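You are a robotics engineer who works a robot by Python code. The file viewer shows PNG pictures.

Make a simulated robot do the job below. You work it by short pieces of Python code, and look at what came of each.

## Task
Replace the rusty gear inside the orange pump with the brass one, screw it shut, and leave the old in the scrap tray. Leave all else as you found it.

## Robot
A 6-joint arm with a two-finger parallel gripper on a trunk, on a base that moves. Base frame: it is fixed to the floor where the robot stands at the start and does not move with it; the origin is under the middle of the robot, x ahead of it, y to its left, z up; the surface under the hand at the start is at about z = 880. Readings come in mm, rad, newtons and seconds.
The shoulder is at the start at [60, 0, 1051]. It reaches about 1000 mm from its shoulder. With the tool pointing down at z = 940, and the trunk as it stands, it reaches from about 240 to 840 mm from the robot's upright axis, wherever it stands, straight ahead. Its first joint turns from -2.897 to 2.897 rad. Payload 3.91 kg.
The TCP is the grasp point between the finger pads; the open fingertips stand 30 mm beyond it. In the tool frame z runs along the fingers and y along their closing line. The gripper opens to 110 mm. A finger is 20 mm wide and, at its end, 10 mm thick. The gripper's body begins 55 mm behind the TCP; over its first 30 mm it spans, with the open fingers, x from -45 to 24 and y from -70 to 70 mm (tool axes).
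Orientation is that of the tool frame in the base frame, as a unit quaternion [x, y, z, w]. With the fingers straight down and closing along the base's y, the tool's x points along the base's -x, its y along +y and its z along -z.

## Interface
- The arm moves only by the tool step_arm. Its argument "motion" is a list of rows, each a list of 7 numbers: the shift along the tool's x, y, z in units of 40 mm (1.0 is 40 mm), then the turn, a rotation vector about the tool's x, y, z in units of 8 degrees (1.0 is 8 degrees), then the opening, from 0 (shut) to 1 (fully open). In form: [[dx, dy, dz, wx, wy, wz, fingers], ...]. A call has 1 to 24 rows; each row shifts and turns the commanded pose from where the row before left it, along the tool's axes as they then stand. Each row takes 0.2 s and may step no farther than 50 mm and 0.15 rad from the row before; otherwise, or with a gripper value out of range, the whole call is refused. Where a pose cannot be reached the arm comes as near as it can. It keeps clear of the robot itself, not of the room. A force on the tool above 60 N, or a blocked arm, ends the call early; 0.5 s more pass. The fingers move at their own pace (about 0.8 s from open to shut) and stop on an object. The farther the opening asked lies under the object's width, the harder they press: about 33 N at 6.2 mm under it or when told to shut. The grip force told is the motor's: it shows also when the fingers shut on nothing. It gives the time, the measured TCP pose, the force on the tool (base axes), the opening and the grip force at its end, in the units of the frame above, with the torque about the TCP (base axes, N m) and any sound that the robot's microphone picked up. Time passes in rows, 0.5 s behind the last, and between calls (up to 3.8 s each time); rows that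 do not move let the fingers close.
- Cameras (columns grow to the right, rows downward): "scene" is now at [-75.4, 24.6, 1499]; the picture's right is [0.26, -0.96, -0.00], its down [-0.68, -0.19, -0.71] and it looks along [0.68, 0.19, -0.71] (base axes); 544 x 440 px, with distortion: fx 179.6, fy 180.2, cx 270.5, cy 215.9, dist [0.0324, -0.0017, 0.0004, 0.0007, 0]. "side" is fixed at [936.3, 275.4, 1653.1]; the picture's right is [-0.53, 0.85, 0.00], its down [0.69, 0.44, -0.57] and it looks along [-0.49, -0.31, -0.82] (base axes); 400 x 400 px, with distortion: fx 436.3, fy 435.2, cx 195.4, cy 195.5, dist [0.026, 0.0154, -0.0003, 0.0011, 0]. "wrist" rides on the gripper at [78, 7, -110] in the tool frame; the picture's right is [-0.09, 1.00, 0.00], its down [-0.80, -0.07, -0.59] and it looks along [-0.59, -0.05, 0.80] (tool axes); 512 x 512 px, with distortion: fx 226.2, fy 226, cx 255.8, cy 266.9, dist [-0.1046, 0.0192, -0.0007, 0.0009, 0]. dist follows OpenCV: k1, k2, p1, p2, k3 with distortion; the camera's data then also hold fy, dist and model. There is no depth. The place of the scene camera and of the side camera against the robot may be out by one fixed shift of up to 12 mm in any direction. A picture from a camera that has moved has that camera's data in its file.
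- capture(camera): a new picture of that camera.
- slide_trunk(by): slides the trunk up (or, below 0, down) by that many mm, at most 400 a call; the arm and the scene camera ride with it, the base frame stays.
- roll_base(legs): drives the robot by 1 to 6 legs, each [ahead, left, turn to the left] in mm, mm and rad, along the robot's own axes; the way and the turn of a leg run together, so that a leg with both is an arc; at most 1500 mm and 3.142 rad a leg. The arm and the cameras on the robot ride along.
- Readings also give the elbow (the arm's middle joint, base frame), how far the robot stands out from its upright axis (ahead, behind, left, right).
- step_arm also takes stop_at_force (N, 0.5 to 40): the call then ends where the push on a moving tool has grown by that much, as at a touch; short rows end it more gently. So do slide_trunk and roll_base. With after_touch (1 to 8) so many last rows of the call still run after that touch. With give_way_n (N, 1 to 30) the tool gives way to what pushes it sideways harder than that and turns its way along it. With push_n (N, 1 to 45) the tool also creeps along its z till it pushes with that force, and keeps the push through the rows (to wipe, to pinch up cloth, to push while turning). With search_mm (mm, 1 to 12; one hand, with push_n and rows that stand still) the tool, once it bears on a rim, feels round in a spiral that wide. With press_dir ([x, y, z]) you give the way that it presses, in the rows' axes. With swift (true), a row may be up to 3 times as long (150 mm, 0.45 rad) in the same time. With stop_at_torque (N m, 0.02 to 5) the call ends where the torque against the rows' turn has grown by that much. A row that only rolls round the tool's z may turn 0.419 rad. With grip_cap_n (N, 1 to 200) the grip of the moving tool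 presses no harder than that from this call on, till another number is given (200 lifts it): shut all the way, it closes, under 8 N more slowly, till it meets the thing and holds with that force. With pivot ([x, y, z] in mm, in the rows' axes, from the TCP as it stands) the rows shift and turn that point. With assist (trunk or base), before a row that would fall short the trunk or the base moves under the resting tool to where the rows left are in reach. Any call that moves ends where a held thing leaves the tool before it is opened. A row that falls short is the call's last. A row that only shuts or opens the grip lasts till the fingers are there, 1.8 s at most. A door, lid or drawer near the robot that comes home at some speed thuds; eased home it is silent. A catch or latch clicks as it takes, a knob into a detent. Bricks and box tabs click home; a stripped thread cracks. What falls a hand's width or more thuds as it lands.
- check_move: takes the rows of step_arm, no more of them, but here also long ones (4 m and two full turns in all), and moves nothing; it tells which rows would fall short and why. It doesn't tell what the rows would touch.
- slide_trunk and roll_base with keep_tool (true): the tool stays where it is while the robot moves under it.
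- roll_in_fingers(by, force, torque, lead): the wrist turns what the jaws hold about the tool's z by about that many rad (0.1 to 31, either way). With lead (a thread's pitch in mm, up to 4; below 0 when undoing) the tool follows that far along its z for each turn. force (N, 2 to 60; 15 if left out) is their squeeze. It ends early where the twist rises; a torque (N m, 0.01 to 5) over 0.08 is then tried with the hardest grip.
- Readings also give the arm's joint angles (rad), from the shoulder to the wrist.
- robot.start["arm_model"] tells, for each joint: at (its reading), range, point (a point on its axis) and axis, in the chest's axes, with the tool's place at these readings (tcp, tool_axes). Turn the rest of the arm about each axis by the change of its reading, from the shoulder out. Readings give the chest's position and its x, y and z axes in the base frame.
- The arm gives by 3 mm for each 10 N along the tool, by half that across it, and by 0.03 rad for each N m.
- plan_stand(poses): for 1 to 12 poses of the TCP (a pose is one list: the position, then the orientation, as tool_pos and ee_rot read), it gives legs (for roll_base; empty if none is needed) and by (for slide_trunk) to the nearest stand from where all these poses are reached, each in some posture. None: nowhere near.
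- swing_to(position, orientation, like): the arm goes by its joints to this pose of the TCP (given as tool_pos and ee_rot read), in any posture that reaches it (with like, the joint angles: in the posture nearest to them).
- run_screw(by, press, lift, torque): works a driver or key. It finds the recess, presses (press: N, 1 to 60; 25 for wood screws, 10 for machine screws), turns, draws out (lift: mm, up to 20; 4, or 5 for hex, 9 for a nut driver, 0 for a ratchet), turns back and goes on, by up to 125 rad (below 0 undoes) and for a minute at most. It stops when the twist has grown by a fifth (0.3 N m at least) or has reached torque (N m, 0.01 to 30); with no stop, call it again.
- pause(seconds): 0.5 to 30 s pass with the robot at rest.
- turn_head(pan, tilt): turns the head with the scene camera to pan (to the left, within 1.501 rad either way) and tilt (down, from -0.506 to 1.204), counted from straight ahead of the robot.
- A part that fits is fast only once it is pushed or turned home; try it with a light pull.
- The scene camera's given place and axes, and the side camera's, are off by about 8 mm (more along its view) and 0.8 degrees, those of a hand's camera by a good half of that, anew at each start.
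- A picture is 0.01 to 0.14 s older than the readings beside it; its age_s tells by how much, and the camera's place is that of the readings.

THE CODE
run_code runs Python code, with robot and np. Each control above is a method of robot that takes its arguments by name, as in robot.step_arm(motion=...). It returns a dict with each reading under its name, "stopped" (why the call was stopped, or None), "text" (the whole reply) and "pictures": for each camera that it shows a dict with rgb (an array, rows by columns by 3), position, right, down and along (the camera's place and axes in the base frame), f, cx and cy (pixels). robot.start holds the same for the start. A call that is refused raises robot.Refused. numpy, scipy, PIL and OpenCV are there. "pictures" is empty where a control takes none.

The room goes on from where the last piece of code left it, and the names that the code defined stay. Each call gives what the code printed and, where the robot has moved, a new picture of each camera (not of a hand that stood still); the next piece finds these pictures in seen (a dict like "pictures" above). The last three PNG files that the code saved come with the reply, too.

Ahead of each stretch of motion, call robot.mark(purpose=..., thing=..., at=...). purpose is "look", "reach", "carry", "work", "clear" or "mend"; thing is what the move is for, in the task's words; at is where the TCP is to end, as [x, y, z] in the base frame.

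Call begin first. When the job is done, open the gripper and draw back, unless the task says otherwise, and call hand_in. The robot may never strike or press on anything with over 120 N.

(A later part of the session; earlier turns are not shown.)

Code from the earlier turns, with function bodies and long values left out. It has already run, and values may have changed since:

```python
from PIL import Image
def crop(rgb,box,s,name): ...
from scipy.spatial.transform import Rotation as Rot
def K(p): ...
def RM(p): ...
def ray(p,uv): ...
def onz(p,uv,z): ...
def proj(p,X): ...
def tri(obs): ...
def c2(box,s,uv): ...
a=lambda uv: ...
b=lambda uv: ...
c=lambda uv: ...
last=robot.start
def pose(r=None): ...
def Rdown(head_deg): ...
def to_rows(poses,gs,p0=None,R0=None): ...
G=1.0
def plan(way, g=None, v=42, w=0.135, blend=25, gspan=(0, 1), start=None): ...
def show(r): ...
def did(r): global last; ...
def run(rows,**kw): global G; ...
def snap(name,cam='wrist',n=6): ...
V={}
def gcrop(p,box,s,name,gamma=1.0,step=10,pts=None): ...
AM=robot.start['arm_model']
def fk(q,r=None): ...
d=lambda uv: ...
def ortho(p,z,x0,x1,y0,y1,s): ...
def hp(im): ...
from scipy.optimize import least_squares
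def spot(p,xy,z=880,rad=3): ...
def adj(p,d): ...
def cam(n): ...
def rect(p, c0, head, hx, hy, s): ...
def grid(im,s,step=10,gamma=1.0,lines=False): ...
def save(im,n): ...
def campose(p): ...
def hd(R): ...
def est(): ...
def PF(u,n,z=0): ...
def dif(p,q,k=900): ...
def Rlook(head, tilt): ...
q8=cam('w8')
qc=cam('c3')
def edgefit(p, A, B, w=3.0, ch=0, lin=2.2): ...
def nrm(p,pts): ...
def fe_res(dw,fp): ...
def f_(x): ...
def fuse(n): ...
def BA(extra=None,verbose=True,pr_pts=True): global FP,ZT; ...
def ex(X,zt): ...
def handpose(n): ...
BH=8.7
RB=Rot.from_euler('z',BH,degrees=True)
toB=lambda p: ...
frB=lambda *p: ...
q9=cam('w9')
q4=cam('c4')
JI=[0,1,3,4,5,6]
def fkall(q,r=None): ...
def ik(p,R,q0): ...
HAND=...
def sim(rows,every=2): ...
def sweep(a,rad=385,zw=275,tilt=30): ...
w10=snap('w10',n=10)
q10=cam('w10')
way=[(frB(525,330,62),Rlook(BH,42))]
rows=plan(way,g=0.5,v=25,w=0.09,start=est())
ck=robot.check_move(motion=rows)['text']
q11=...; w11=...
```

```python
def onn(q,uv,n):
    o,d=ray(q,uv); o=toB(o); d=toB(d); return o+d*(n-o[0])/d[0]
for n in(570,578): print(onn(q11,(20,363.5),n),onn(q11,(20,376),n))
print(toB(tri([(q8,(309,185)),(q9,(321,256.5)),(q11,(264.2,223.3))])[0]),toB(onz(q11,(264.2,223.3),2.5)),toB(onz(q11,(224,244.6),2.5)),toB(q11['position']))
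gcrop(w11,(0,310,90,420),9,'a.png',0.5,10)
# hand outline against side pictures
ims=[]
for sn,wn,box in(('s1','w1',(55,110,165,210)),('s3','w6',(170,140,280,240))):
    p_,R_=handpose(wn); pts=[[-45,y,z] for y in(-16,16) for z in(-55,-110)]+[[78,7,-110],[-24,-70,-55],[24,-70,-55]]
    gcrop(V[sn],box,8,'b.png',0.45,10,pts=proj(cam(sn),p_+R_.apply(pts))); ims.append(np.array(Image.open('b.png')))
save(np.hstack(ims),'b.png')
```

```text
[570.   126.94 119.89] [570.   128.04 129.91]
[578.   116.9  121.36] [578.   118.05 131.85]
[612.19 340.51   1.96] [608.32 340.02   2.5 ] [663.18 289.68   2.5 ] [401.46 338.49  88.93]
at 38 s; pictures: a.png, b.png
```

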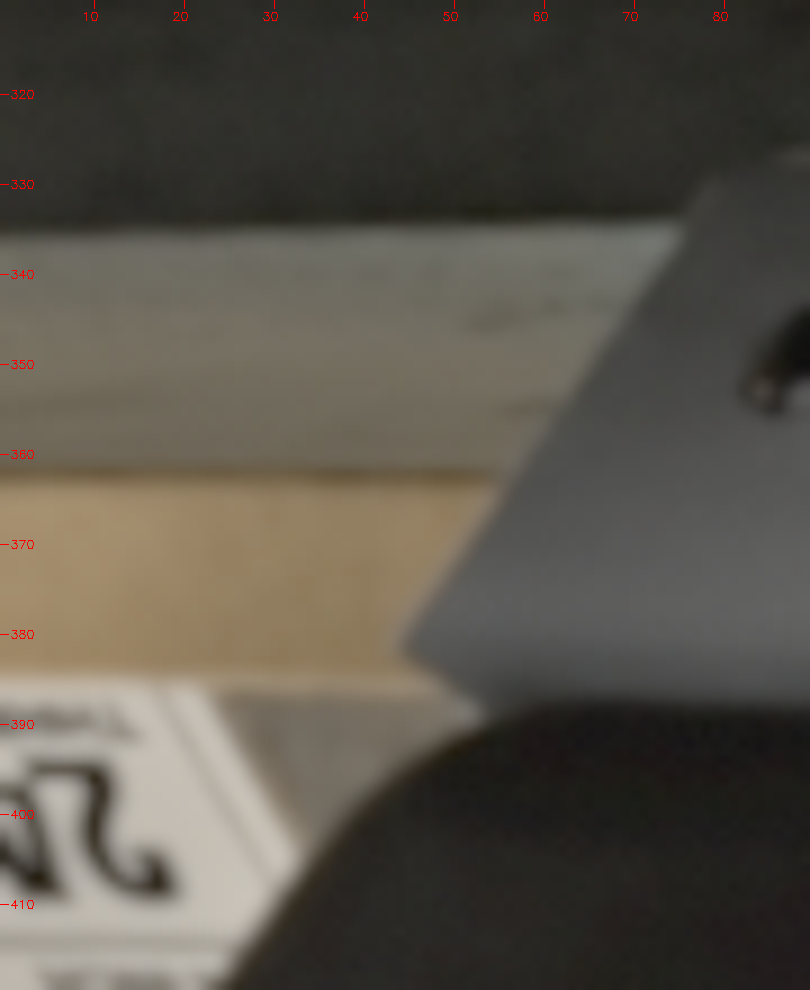

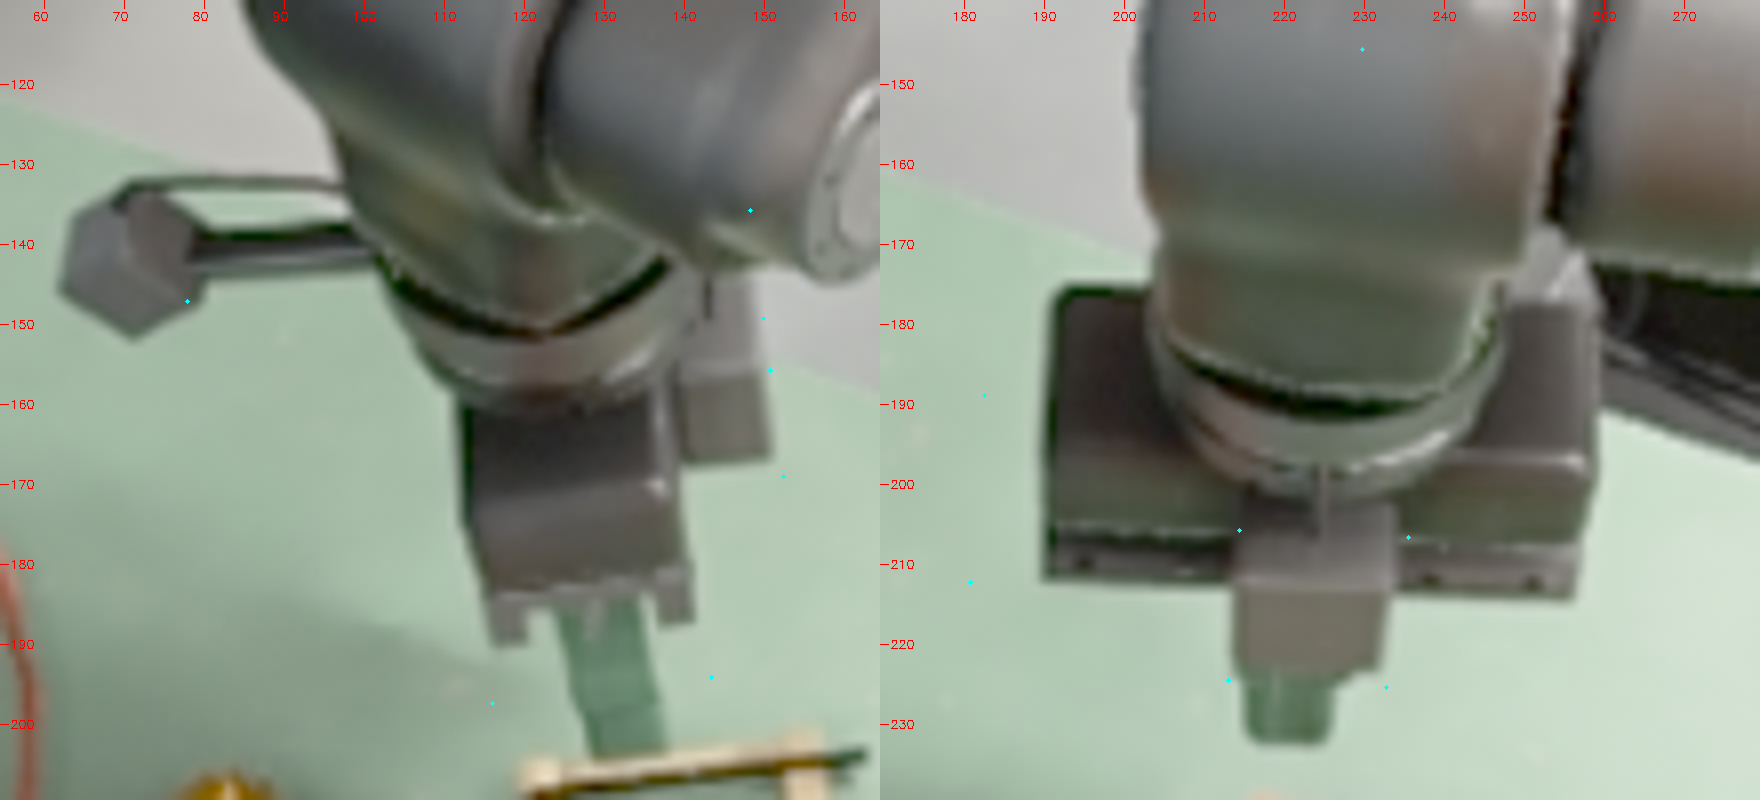

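```python
EDGE=np.array([10,0,30.])
def at(pt,R,off): return (np.array(pt,float)-R.apply(off),R)
R55=Rlook(BH-4,55)
way=[at(frB(585,332,15),Rlook(BH-4,50),EDGE),at(frB(612,331,10),R55,EDGE)]
rows=plan(way,g=0.0,v=12,w=0.05,start=est(),gspan=(0,0.6)); print(len(rows)); sim(rows,1)
ck=robot.check_move(motion=rows)['text']; print(ck)
if 'every row is in reach' in ck:
    robot.mark(purpose='mend',thing='hex key',at=way[-1][0].tolist())
    r=run(rows,grip_cap_n=8)
    p_,R_=est(); print(toB(p_+R_.apply(EDGE)))
    w12=snap('w12',n=10); fuse('w12'); q12=cam('w12')
    gcrop(w12,(100,150,420,340),5,'a.png',0.5,10,pts=proj(q12,[frB(611,340,2.5),frB(678,279,2.5)]))
```

```text
8
0 [-0.85  1.88  1.12 -2.32  0.64  2.99] elb [383. 267. 570.] j4 [358. 246. 449.] wr [392. 333. 213.] hand n<558 t<403 z>33 r>492
1 [-0.86  1.9   1.08 -2.29  0.66  2.97] elb [381. 267. 559.] j4 [358. 246. 438.] wr [397. 335. 204.] hand n<568 t<405 z>28 r>501
2 [-0.86  1.93  1.03 -2.26  0.68  2.95] elb [379. 265. 548.] j4 [357. 247. 426.] wr [402. 338. 194.] hand n<578 t<407 z>24 r>509
3 [-0.86  1.96  0.98 -2.23  0.7   2.93] elb [376. 264. 537.] j4 [357. 247. 414.] wr [407. 341. 184.] hand n<588 t<409 z>19 r>518
4 [-0.86  1.98  0.93 -2.2   0.72  2.9 ] elb [374. 262. 525.] j4 [356. 247. 402.] wr [412. 344. 175.] hand n<599 t<410 z>16 r>527
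5 [-0.85  2.01  0.88 -2.2   0.74  2.89] elb [373. 257. 514.] j4 [357. 244. 391.] wr [418. 345. 166.] hand n<609 t<411 z>13 r>534
6 [-0.85  2.04  0.83 -2.2   0.76  2.87] elb [372. 253. 504.] j4 [358. 241. 379.] wr [423. 345. 157.] hand n<620 t<410 z>10 r>542
7 [-0.84  2.05  0.81 -2.2   0.77  2.86] elb [371. 250. 498.] j4 [359. 240. 373.] wr [426. 345. 153.] hand n<625 t<410 z>7 r>546
every row is in reach
t 40.0 pos [536.5 416.3  33.5] head -174.8 z [0.818, 0.07, -0.57] F [0.4, 0.5, 0.7] M [-0.01, 0.01, -0.01] gap 33.1 grip 0.0 q [-0.84, 2.056, 0.0, 0.805, -2.208, 0.773, 2.864] stopped None
   > joints allow a turn about the tool's z of: [0.0, -5.76]
[612.11 329.29   8.24]
at 41 s; pictures: scene, wrist, side, a.png
```

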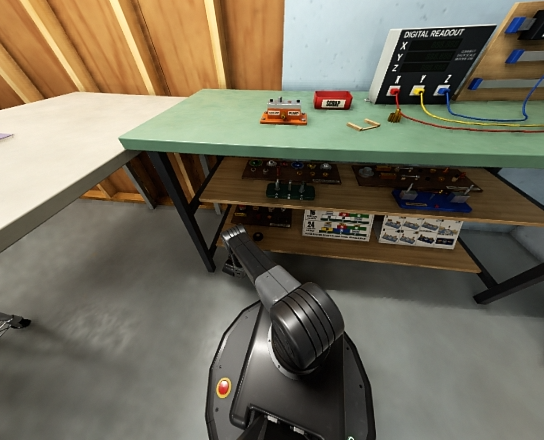

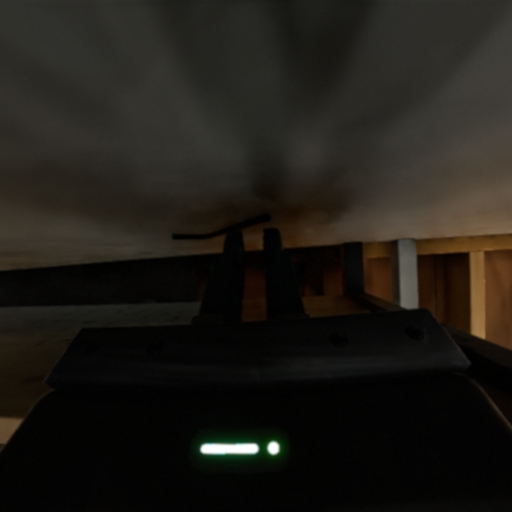

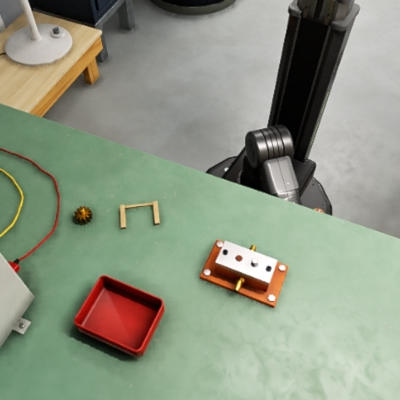

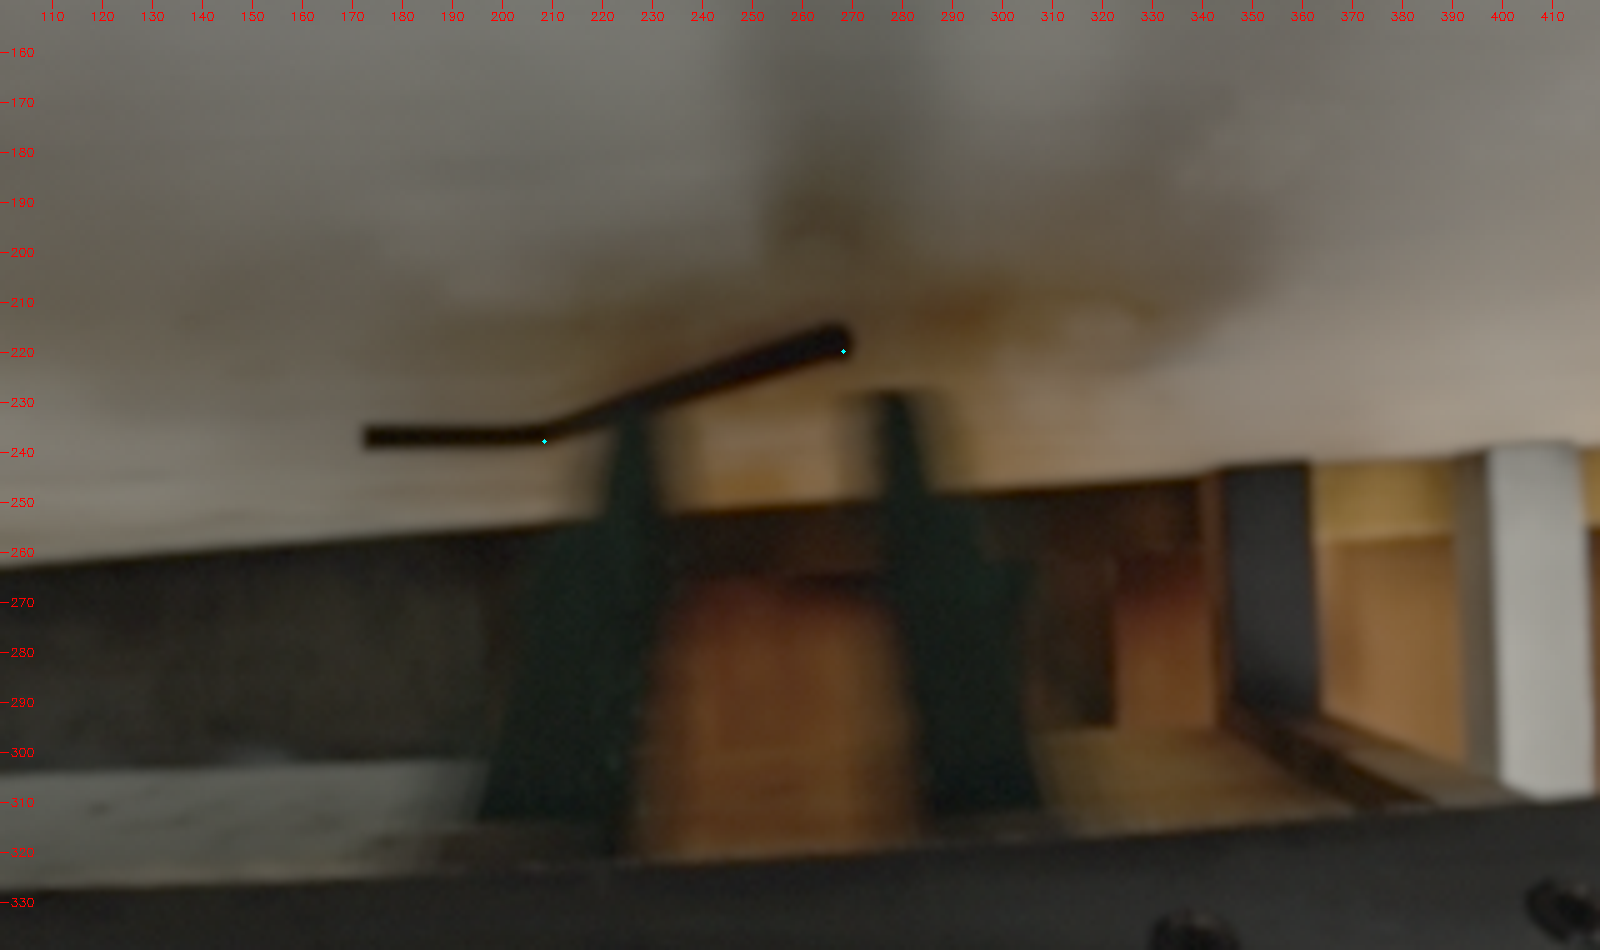

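```python
r=run(plan([at(frB(623,329,8.5),R55,EDGE)],v=4,w=0.05,start=est())+[[0]*7]*3,grip_cap_n=200)
p_,R_=est(); print(toB(p_+R_.apply(EDGE)))
def wrows(d,n,g=None):
    v=est()[1].inv().apply(np.array(d,float))/40/n
    return [[*map(float,v),0,0,0,G if g is None else g]]*n
r=run(wrows([0,0,-9],9),stop_at_force=3)
p_,R_=est(); print(toB(p_+R_.apply(EDGE)))
w12=snap('w12',n=6); fuse('w12'); q12=cam('w12')
gcrop(w12,(150,180,350,280),7,'a.png',0.5,10,pts=proj(q12,[frB(611,340,2.5),frB(678,279,2.5)]))
```

```text
t 43.2 pos [546.6 420.1  34.1] head -175.0 z [0.815, 0.069, -0.575] F [0.1, -0.5, -0.4] M [-0.03, 0.02, 0.02] gap 0.0 grip 0.0 q [-0.829, 2.059, 0.0, 0.777, -2.201, 0.754, 2.841] stopped None
   > mean force: [-0.29, 0.19, -0.05]
   > joints allow a turn about the tool's z of: [0.175, -5.76]
[622.82 331.45   8.66]
t 45.0 pos [545.2 417.7  29.5] head -174.8 z [0.815, 0.07, -0.575] F [0.8, 1.3, 0.1] M [0.01, 0.02, -0.01] gap 0.0 grip 0.0 q [-0.829, 2.066, 0.0, 0.77, -2.203, 0.756, 2.843] stopped None
   > out of reach, approached as far as the arm can: row 8 (row 8: joint 2 at its end (1 is at the shoulder); short by 3.0 mm and 0.0 rad)
   > joints allow a turn about the tool's z of: [0.175, -5.76]
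[620.92 329.03   5.08]
at 45 s; pictures: scene, wrist, side, a.png
```

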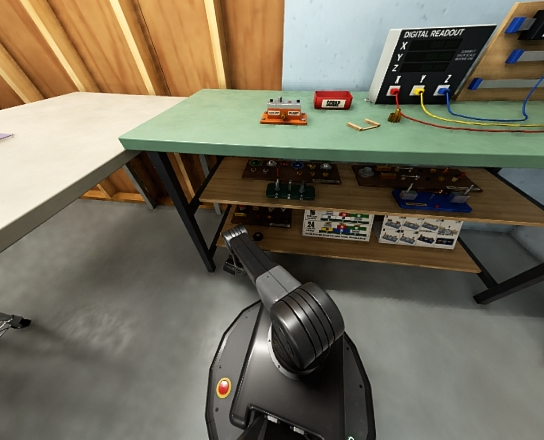

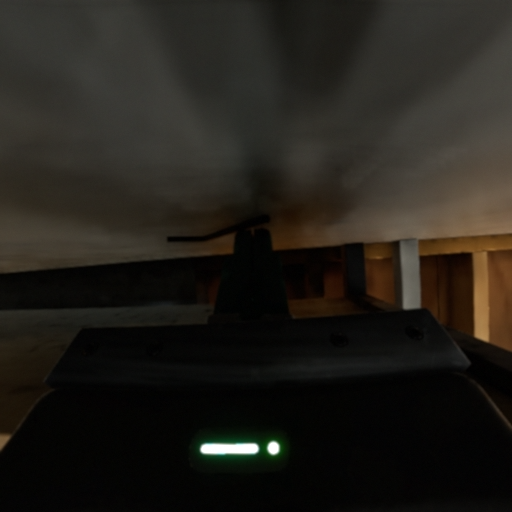

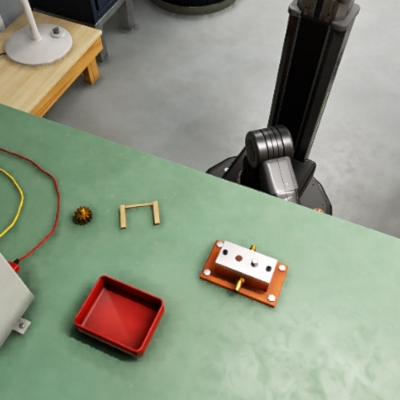

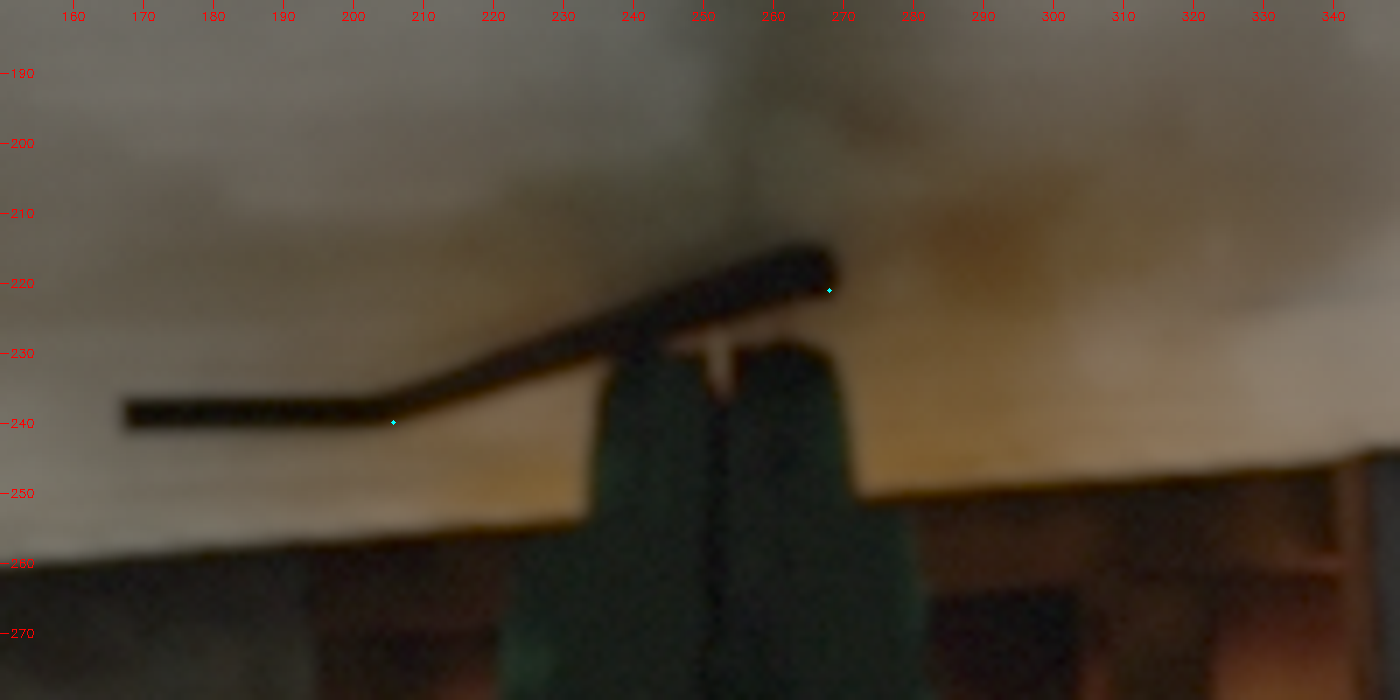

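```python
r=did(robot.slide_trunk(by=-35,keep_tool=True)); print(r['chest position'],r['elbow'])
p_,R_=est(); print(toB(p_+R_.apply(EDGE)))
e_=toB(p_+R_.apply(EDGE))
r=run(wrows(frB(623-e_[0],329-e_[1],-8),8),stop_at_force=3)
p_,R_=est(); print(toB(p_+R_.apply(EDGE)))
w12=snap('w12',n=6); fuse('w12'); q12=cam('w12')
gcrop(w12,(150,180,350,280),7,'a.png',0.5,10,pts=proj(q12,[frB(611,340,2.5),frB(678,279,2.5)]))
e_=toB(p_+R_.apply(EDGE))
way=[at(frB(560,315,e_[2]),Rlook(BH-10,48),EDGE),at(frB(425,325,e_[2]),Rlook(BH-35,25),EDGE)]
rows=plan(way,v=9,w=0.05,start=est()); sim(rows,3)
```

```text
t 46.4 pos [546.6 418.2  32.4] head -174.8 z [0.815, 0.07, -0.575] F [0.2, -0.7, 0.7] M [0.0, -0.01, -0.01] gap 0.0 grip 0.0 q [-0.824, 1.969, 0.0, 0.904, -2.236, 0.775, 2.885] stopped None
[0.2, 1.7, 617.2] [341.5, 303.8, 496.9]
[621.8  329.19   6.76]
t 47.6 pos [546.  418.9  30.5] head -174.8 z [0.815, 0.07, -0.575] F [0.3, 0.0, 1.5] M [0.01, 0.01, -0.01] gap 0.0 grip 0.1 q [-0.824, 1.97, 0.0, 0.901, -2.238, 0.775, 2.883] stopped stopped in row 4: the force on the tool changed by as much as was asked; the commanded pose now lies on the row's line, as far along as the tool got
   > joints allow a turn about the tool's z of: [0.0, -5.76]
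   > stopped in row 4: the force on the tool changed by as much as was asked; the commanded pose now lies on the row's line, as far along as the tool got
[621.8  329.54   5.42]
2 [-0.85  1.94  0.97 -2.18  0.77  2.91] elb [380. 262. 507.] j4 [363. 247. 383.] wr [420. 344. 156.] hand n<613 t<407 z>5 r>536
5 [-0.88  1.91  1.05 -2.12  0.76  2.94] elb [374. 274. 519.] j4 [352. 255. 397.] wr [403. 345. 166.] hand n<588 t<406 z>5 r>519
8 [-0.92  1.88  1.11 -2.02  0.72  2.97] elb [364. 289. 532.] j4 [341. 266. 411.] wr [388. 351. 177.] hand n<562 t<409 z>5 r>500
11 [-0.97  1.85  1.16 -1.88  0.66  2.98] elb [352. 304. 546.] j4 [328. 279. 425.] wr [377. 360. 190.] hand n<535 t<416 z>4 r>485
14 [-1.01  1.82  1.2  -1.73  0.59  2.98] elb [339. 318. 558.] j4 [315. 291. 437.] wr [368. 368. 202.] hand n<508 t<421 z>4 r>472
17 [-1.05  1.8   1.23 -1.57  0.52  2.95] elb [326. 331. 568.] j4 [303. 302. 448.] wr [360. 373. 212.] hand n<481 t<424 z>5 r>461
20 [-1.09  1.78  1.26 -1.39  0.46  2.9 ] elb [312. 342. 578.] j4 [290. 312. 458.] wr [353. 377. 221.] hand n<464 t<427 z>5 r>451
21 [-1.1   1.77  1.26 -1.35  0.45  2.89] elb [310. 344. 579.] j4 [288. 313. 460.] wr [351. 377. 223.] hand n<461 t<429 z>5 r>449
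at 48 s; pictures: scene, wrist, side, a.png
```

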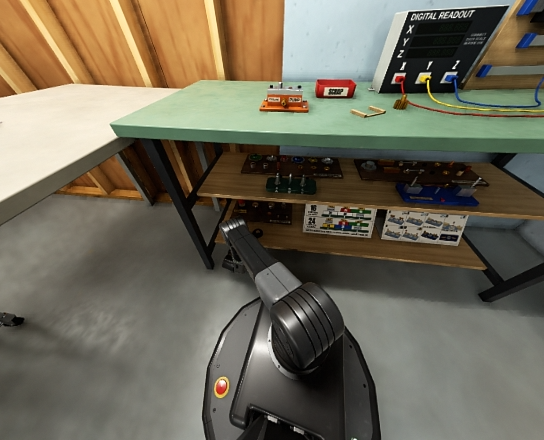

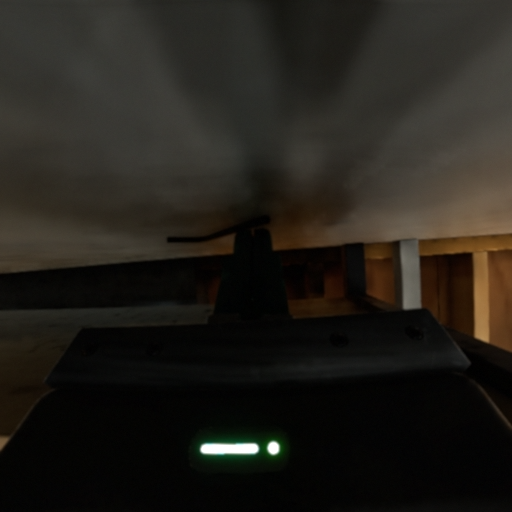

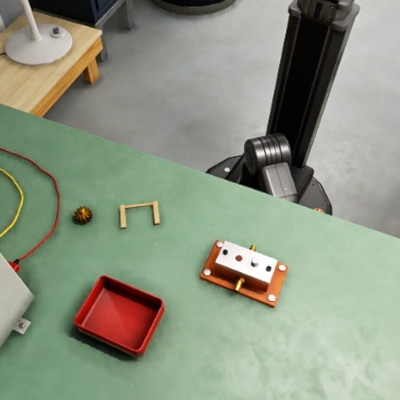

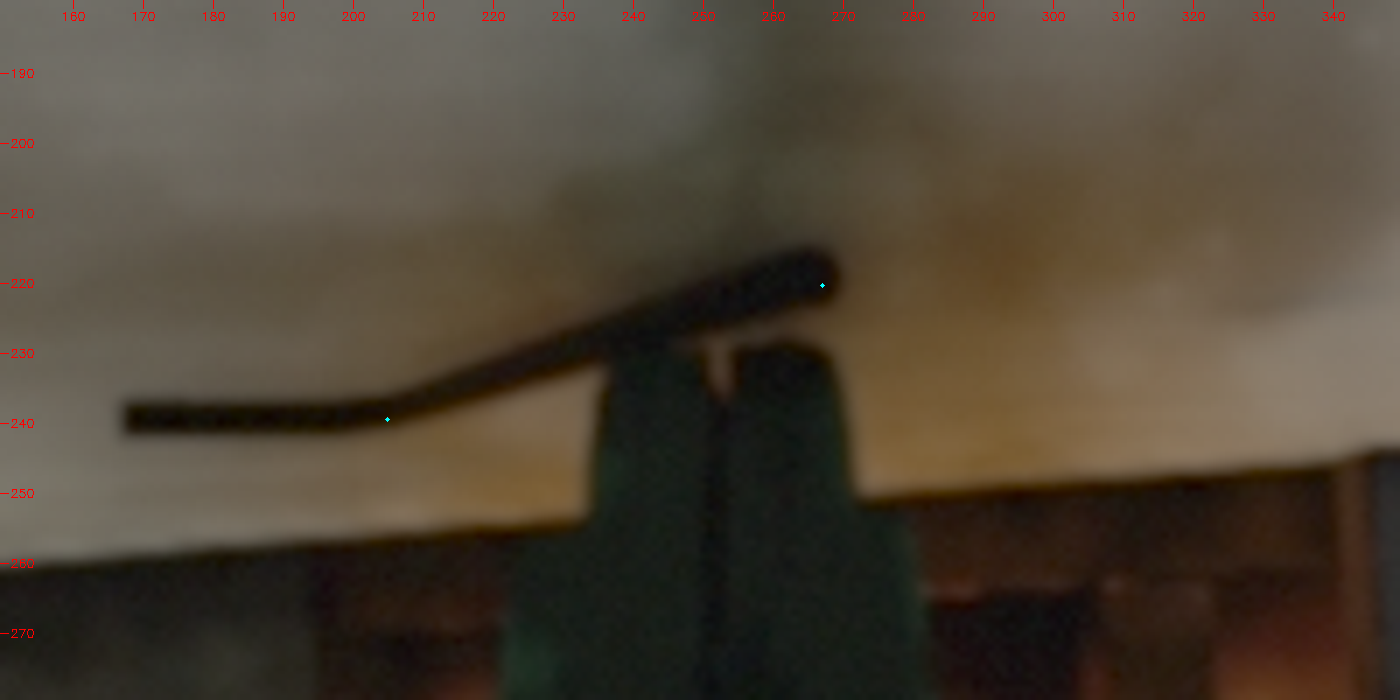

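```python
def pdir(d=(0,0,-1)): return [float(v) for v in est()[1].inv().apply(d)]
robot.mark(purpose='mend',thing='hex key',at=frB(570,322,30).tolist())
r=run([[0]*7]*2+wrows(frB(-35,-6,0),7),push_n=4,press_dir=pdir())
p_,R_=est(); print(toB(p_+R_.apply(EDGE)))
w13=snap('w13',n=6); fuse('w13'); q13=cam('w13')
gcrop(w13,(150,180,350,280),7,'a.png',0.5,10,pts=proj(q13,[frB(611,340,2.5),frB(678,279,2.5)]))
```

```text
t 49.8 pos [512.5 407.7  29.8] head -175.0 z [0.819, 0.073, -0.569] F [1.7, 0.9, 5.0] M [0.08, -0.13, 0.03] gap 0.1 grip 0.1 q [-0.855, 1.958, 0.0, 0.998, -2.269, 0.84, 2.974] stopped None
   > joints allow a turn about the tool's z of: [0.0, -5.934]
[587.69 323.8    4.46]
at 50 s; pictures: scene, wrist, side, a.png
```

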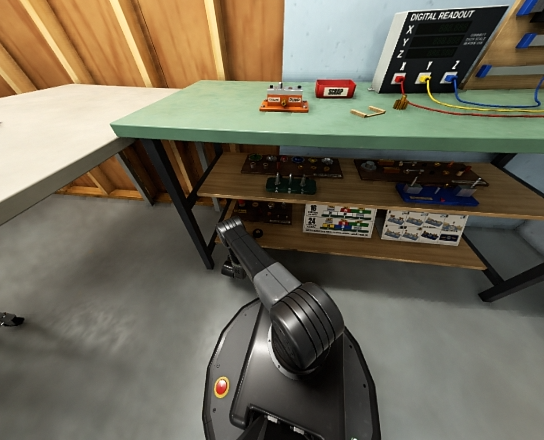

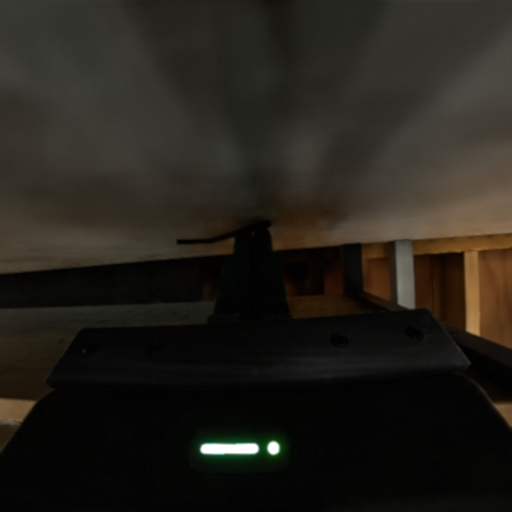

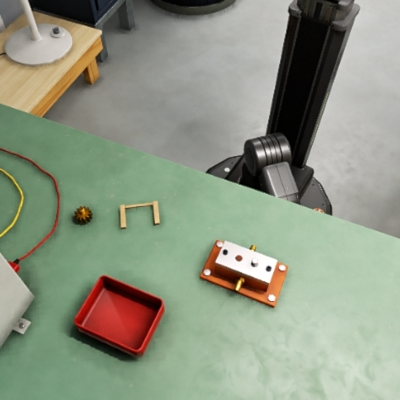

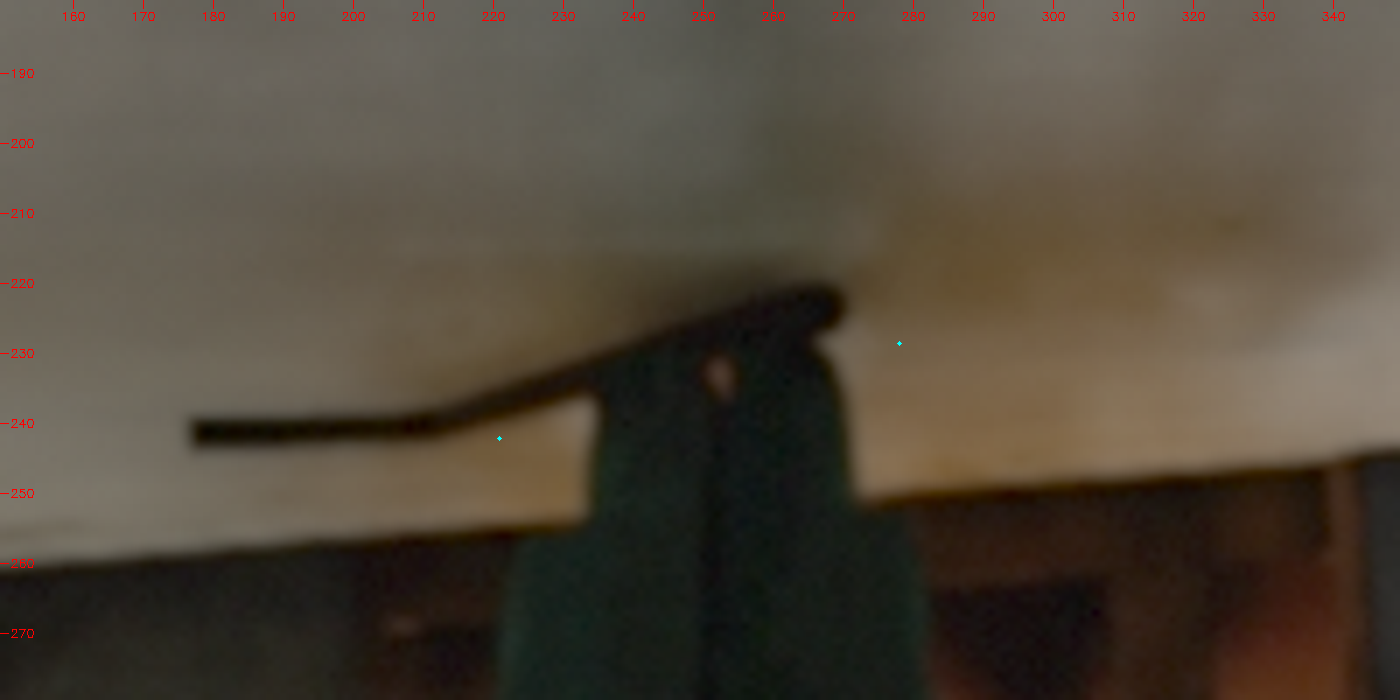

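```python
def keypts(x):
    # x: bend corner n,t, heading tip->bend (bench frame), z ; short arm to the right
    h=np.radians(x[2]); e=np.array([np.cos(h),np.sin(h),0]); s=np.array([np.sin(h),-np.cos(h),0]); B=np.array([x[0],x[1],x[3]])
    return np.array([B-93*e,B,B+33*s])
def keyfit(q,uvs,x0=(660,280,-40,2),zsd=1.0):
    f=lambda x:np.r_[((proj(q,RB.apply(keypts(x)))-np.array(uvs))/[[.5,.4],[1.5,.4],[.5,.4]]).ravel(),(x[3]-x0[3])/zsd]
    s=least_squares(f,x0); print(s.x,s.fun,keypts(s.x)[0]); return s.x
keyfit(q12,[(266,219),(202.5,239),(167,239.3)])
keyfit(q13,[(266.5,223.3),(212,240.2),(176.7,241.5)])
```

```text
[679.61 277.12 -42.13   1.88] [-0.    0.14  0.59 -0.12 -0.18 -0.06 -0.12] [610.64 339.5    1.88]
[656.88 275.43 -38.6    2.09] [-0.02 -0.21 -0.43  0.69  0.16 -0.37  0.09] [584.2  333.44   2.09]
at 50 s; pictures: none, as the robot has not moved
```

```python
Rh=Rlook(BH-14,54)
r=run(plan([at(frB(589,323,9.5),R55,EDGE),at(frB(617,309,9),Rh,EDGE)],v=6,w=0.04,blend=3,start=est()))
p_,R_=est(); e_=toB(p_+R_.apply(EDGE)); print(e_)
r=run(wrows(frB(617-e_[0],309-e_[1],-8),6),stop_at_force=4)
p_,R_=est(); print(toB(p_+R_.apply(EDGE)))
r=run([[0]*7]*2+wrows(frB(-72,28,0),16),push_n=8,press_dir=pdir())
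p_,R_=est(); print(toB(p_+R_.apply(EDGE)))
w14=snap('w14',n=6); fuse('w14'); q14=cam('w14')
gcrop(w14,(150,180,350,280),7,'a.png',0.5,10,pts=proj(q14,RB.apply(keypts([656.9-72,275.4+28,-38.6,2]))))
```

```text
t 51.7 pos [543.8 399.4  32.7] head 174.6 z [0.797, -0.08, -0.599] F [0.1, 1.0, 0.8] M [0.01, -0.05, -0.01] gap 0.0 grip 0.1 q [-0.866, 1.96, 0.0, 0.908, -1.972, 0.796, 2.826] stopped None
   > joints allow a turn about the tool's z of: [0.175, -5.76]
[615.42 307.98   7.84]
t 53.1 pos [544.6 401.1  30.3] head 174.6 z [0.798, -0.08, -0.598] F [-0.3, 0.6, 0.6] M [-0.02, 0.02, 0.02] gap 0.0 grip 0.0 q [-0.867, 1.967, 0.0, 0.894, -1.963, 0.796, 2.815] stopped stopped in row 5: the force on the tool changed by as much as was asked; the commanded pose now lies on the row's line, as far along as the tool got
   > joints allow a turn about the tool's z of: [0.175, -5.76]
   > stopped in row 5: the force on the tool changed by as much as was asked; the commanded pose now lies on the row's line, as far along as the tool got
[616.62 309.42   5.22]
t 57.2 pos [473.4 418.4  25.9] head 174.2 z [0.811, -0.082, -0.58] F [7.8, -1.0, 9.0] M [-0.06, -0.36, -0.05] gap 0.0 grip 0.1 q [-1.014, 1.97, 0.0, 0.97, -1.885, 0.874, 2.909] stopped None
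   > joints allow a turn about the tool's z of: [0.0, -5.934]
[548.34 336.67   0.86]
at 57 s; pictures: scene, wrist, side, a.png
```

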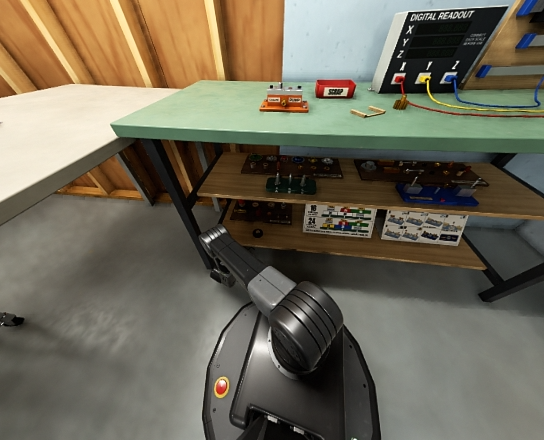

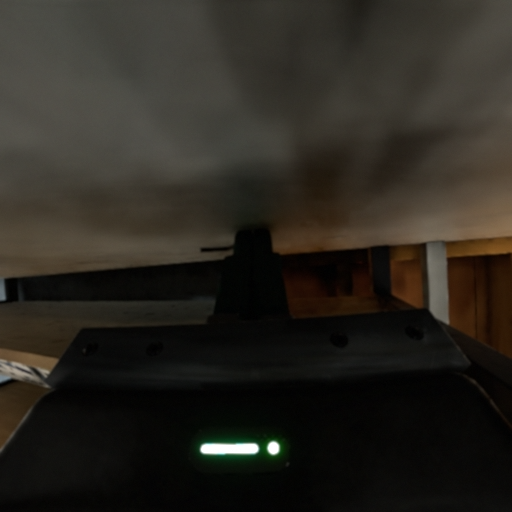

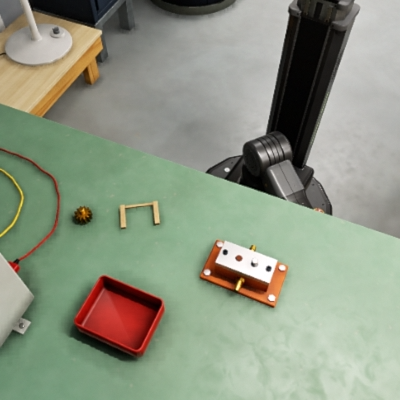

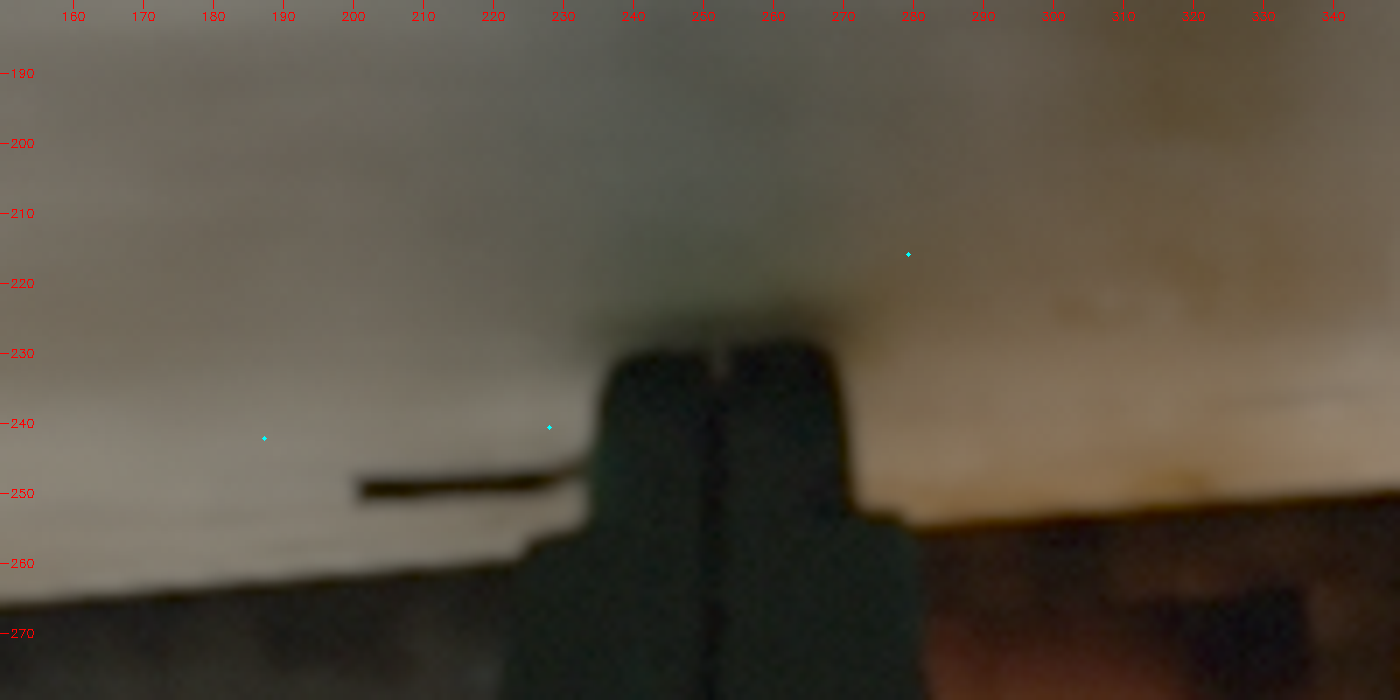

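```python
r=run(plan([at(frB(560,331,9),Rh,EDGE)],g=0.33,v=5,w=0.04,start=est()))
p_,R_=est(); print(toB(p_+R_.apply(EDGE)))
w14=snap('w14',n=6); fuse('w14'); q14=cam('w14')
gcrop(w14,(150,180,350,280),7,'a.png',0.5,10,pts=proj(q14,RB.apply(keypts([656.9,275.4,-38.6,2]))))
```

```text
t 58.4 pos [481.8 412.4  30.9] head 174.9 z [0.794, -0.076, -0.603] F [0.0, -1.1, -0.8] M [0.01, -0.01, 0.03] gap 36.0 grip 0.0 q [-0.983, 1.944, 0.0, 1.002, -1.92, 0.843, 2.908] stopped None
   > joints allow a turn about the tool's z of: [0.0, -5.934]
[555.81 330.19   5.96]
at 58 s; pictures: scene, wrist, side, a.png
```

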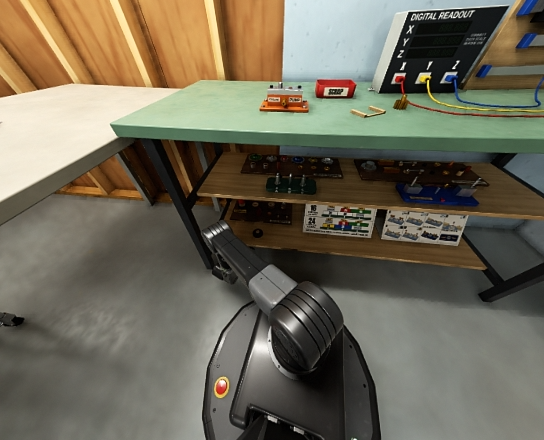

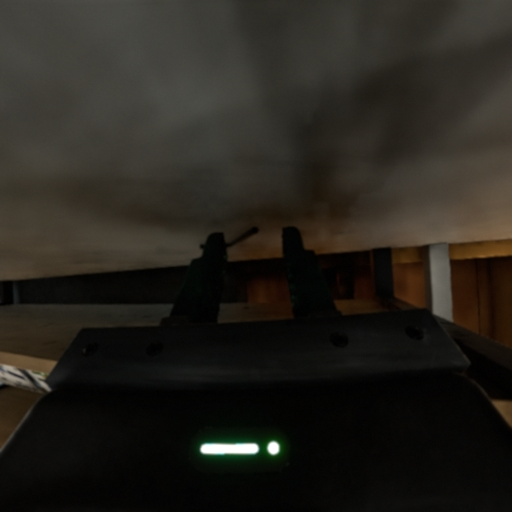

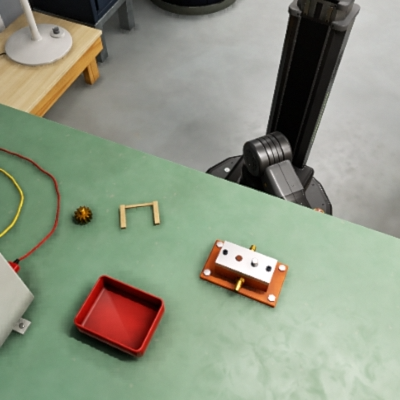

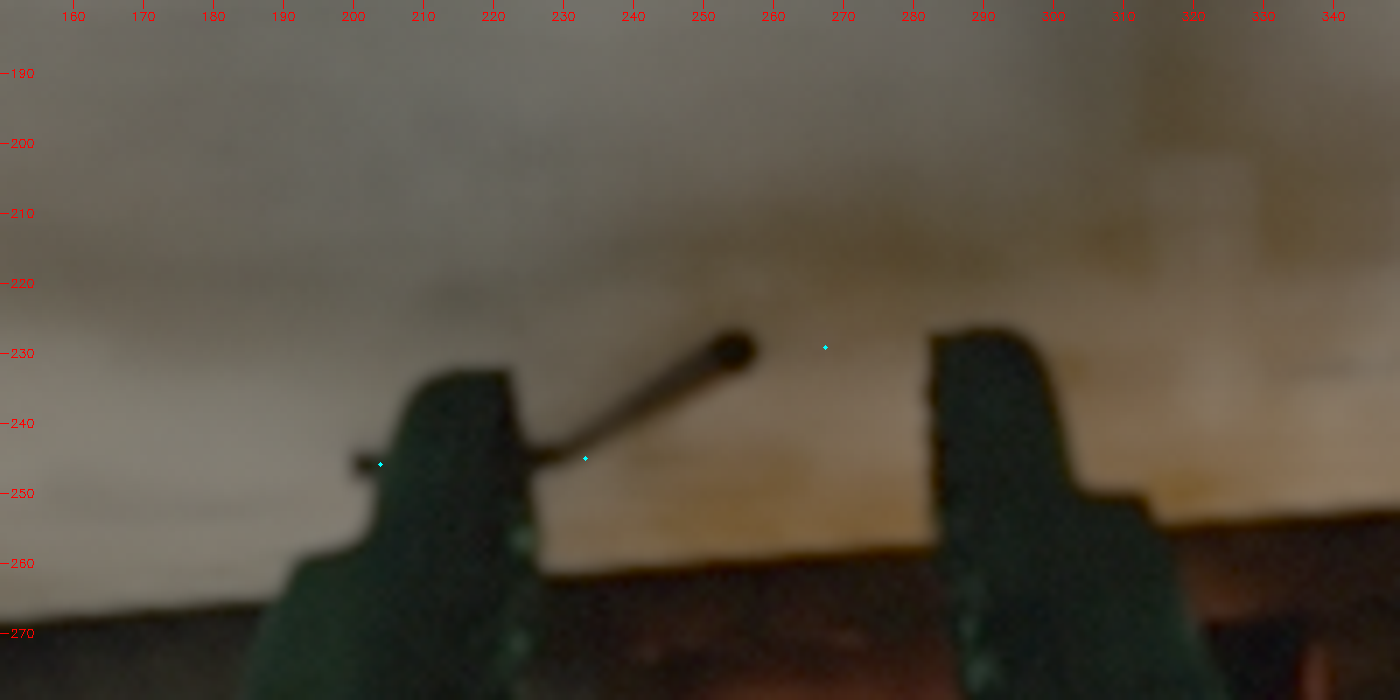

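```python
x=keyfit(q14,[(254.2,229.6),(228.5,245),(200.3,246)],x0=(655,275,-32,2),zsd=0.7)
kp=keypts(x); gp=kp[0]+(kp[1]-kp[0])*22/93; gp[2]=2.5; print(gp)
Rh=Rlook(BH-24,50)
r=run(plan([at(frB(*gp),Rh,EDGE)],g=0.16,v=8,w=0.05,start=est(),gspan=(0.5,1)))
p_,R_=est(); print(toB(p_+R_.apply(EDGE)))
r=run(wrows([0,0,-6],6),stop_at_force=2.5)
p_,R_=est(); print(toB(p_+R_.apply(EDGE)))
r=run([[0]*7]+[[0]*7]*3,grip_cap_n=6)
w15=snap('w15',n=6); fuse('w15'); q15=cam('w15')
gcrop(w15,(170,180,330,280),8,'a.png',0.5,10,pts=proj(q15,RB.apply(kp)))
```

```text
[657.59 270.79 -34.92   1.64] [ 0.02 -0.1   0.73  0.15 -0.23  0.33 -0.51] [581.34 324.03   1.64]
[599.38 311.43   2.5 ]
t 60.7 pos [530.7 403.1  27.4] head 165.0 z [0.74, -0.198, -0.643] F [1.5, -0.1, 0.1] M [0.01, 0.0, 0.03] gap 17.0 grip 0.0 q [-0.939, 1.967, 0.0, 0.845, -1.649, 0.798, 2.709] stopped None
   > joints allow a turn about the tool's z of: [0.175, -5.585]
[600.64 311.56   1.65]
t 62.0 pos [531.1 404.6  27.7] head 165.1 z [0.74, -0.195, -0.643] F [0.6, 1.2, 0.9] M [0.0, -0.01, 0.01] gap 16.8 grip 0.1 q [-0.939, 1.97, 0.0, 0.841, -1.649, 0.798, 2.71] stopped stopped in row 4: the force on the tool changed by as much as was asked; the commanded pose now lies on the row's line, as far along as the tool got
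   > joints allow a turn about the tool's z of: [0.175, -5.585]
   > stopped in row 4: the force on the tool changed by as much as was asked; the commanded pose now lies on the row's line, as far along as the tool got
[600.54 312.45   0.95]
t 63.8 pos [531.3 404.7  28. ] head 165.4 z [0.739, -0.198, -0.644] F [0.4, -0.8, 1.4] M [0.0, -0.01, 0.0] gap 5.4 grip 4.2 q [-0.941, 1.97, 0.0, 0.84, -1.641, 0.798, 2.7] stopped None
   > mean force: [-0.14, 0.04, 0.51]
   > joints allow a turn about the tool's z of: [0.175, -5.585]
at 64 s; pictures: scene, wrist, side, a.png
```

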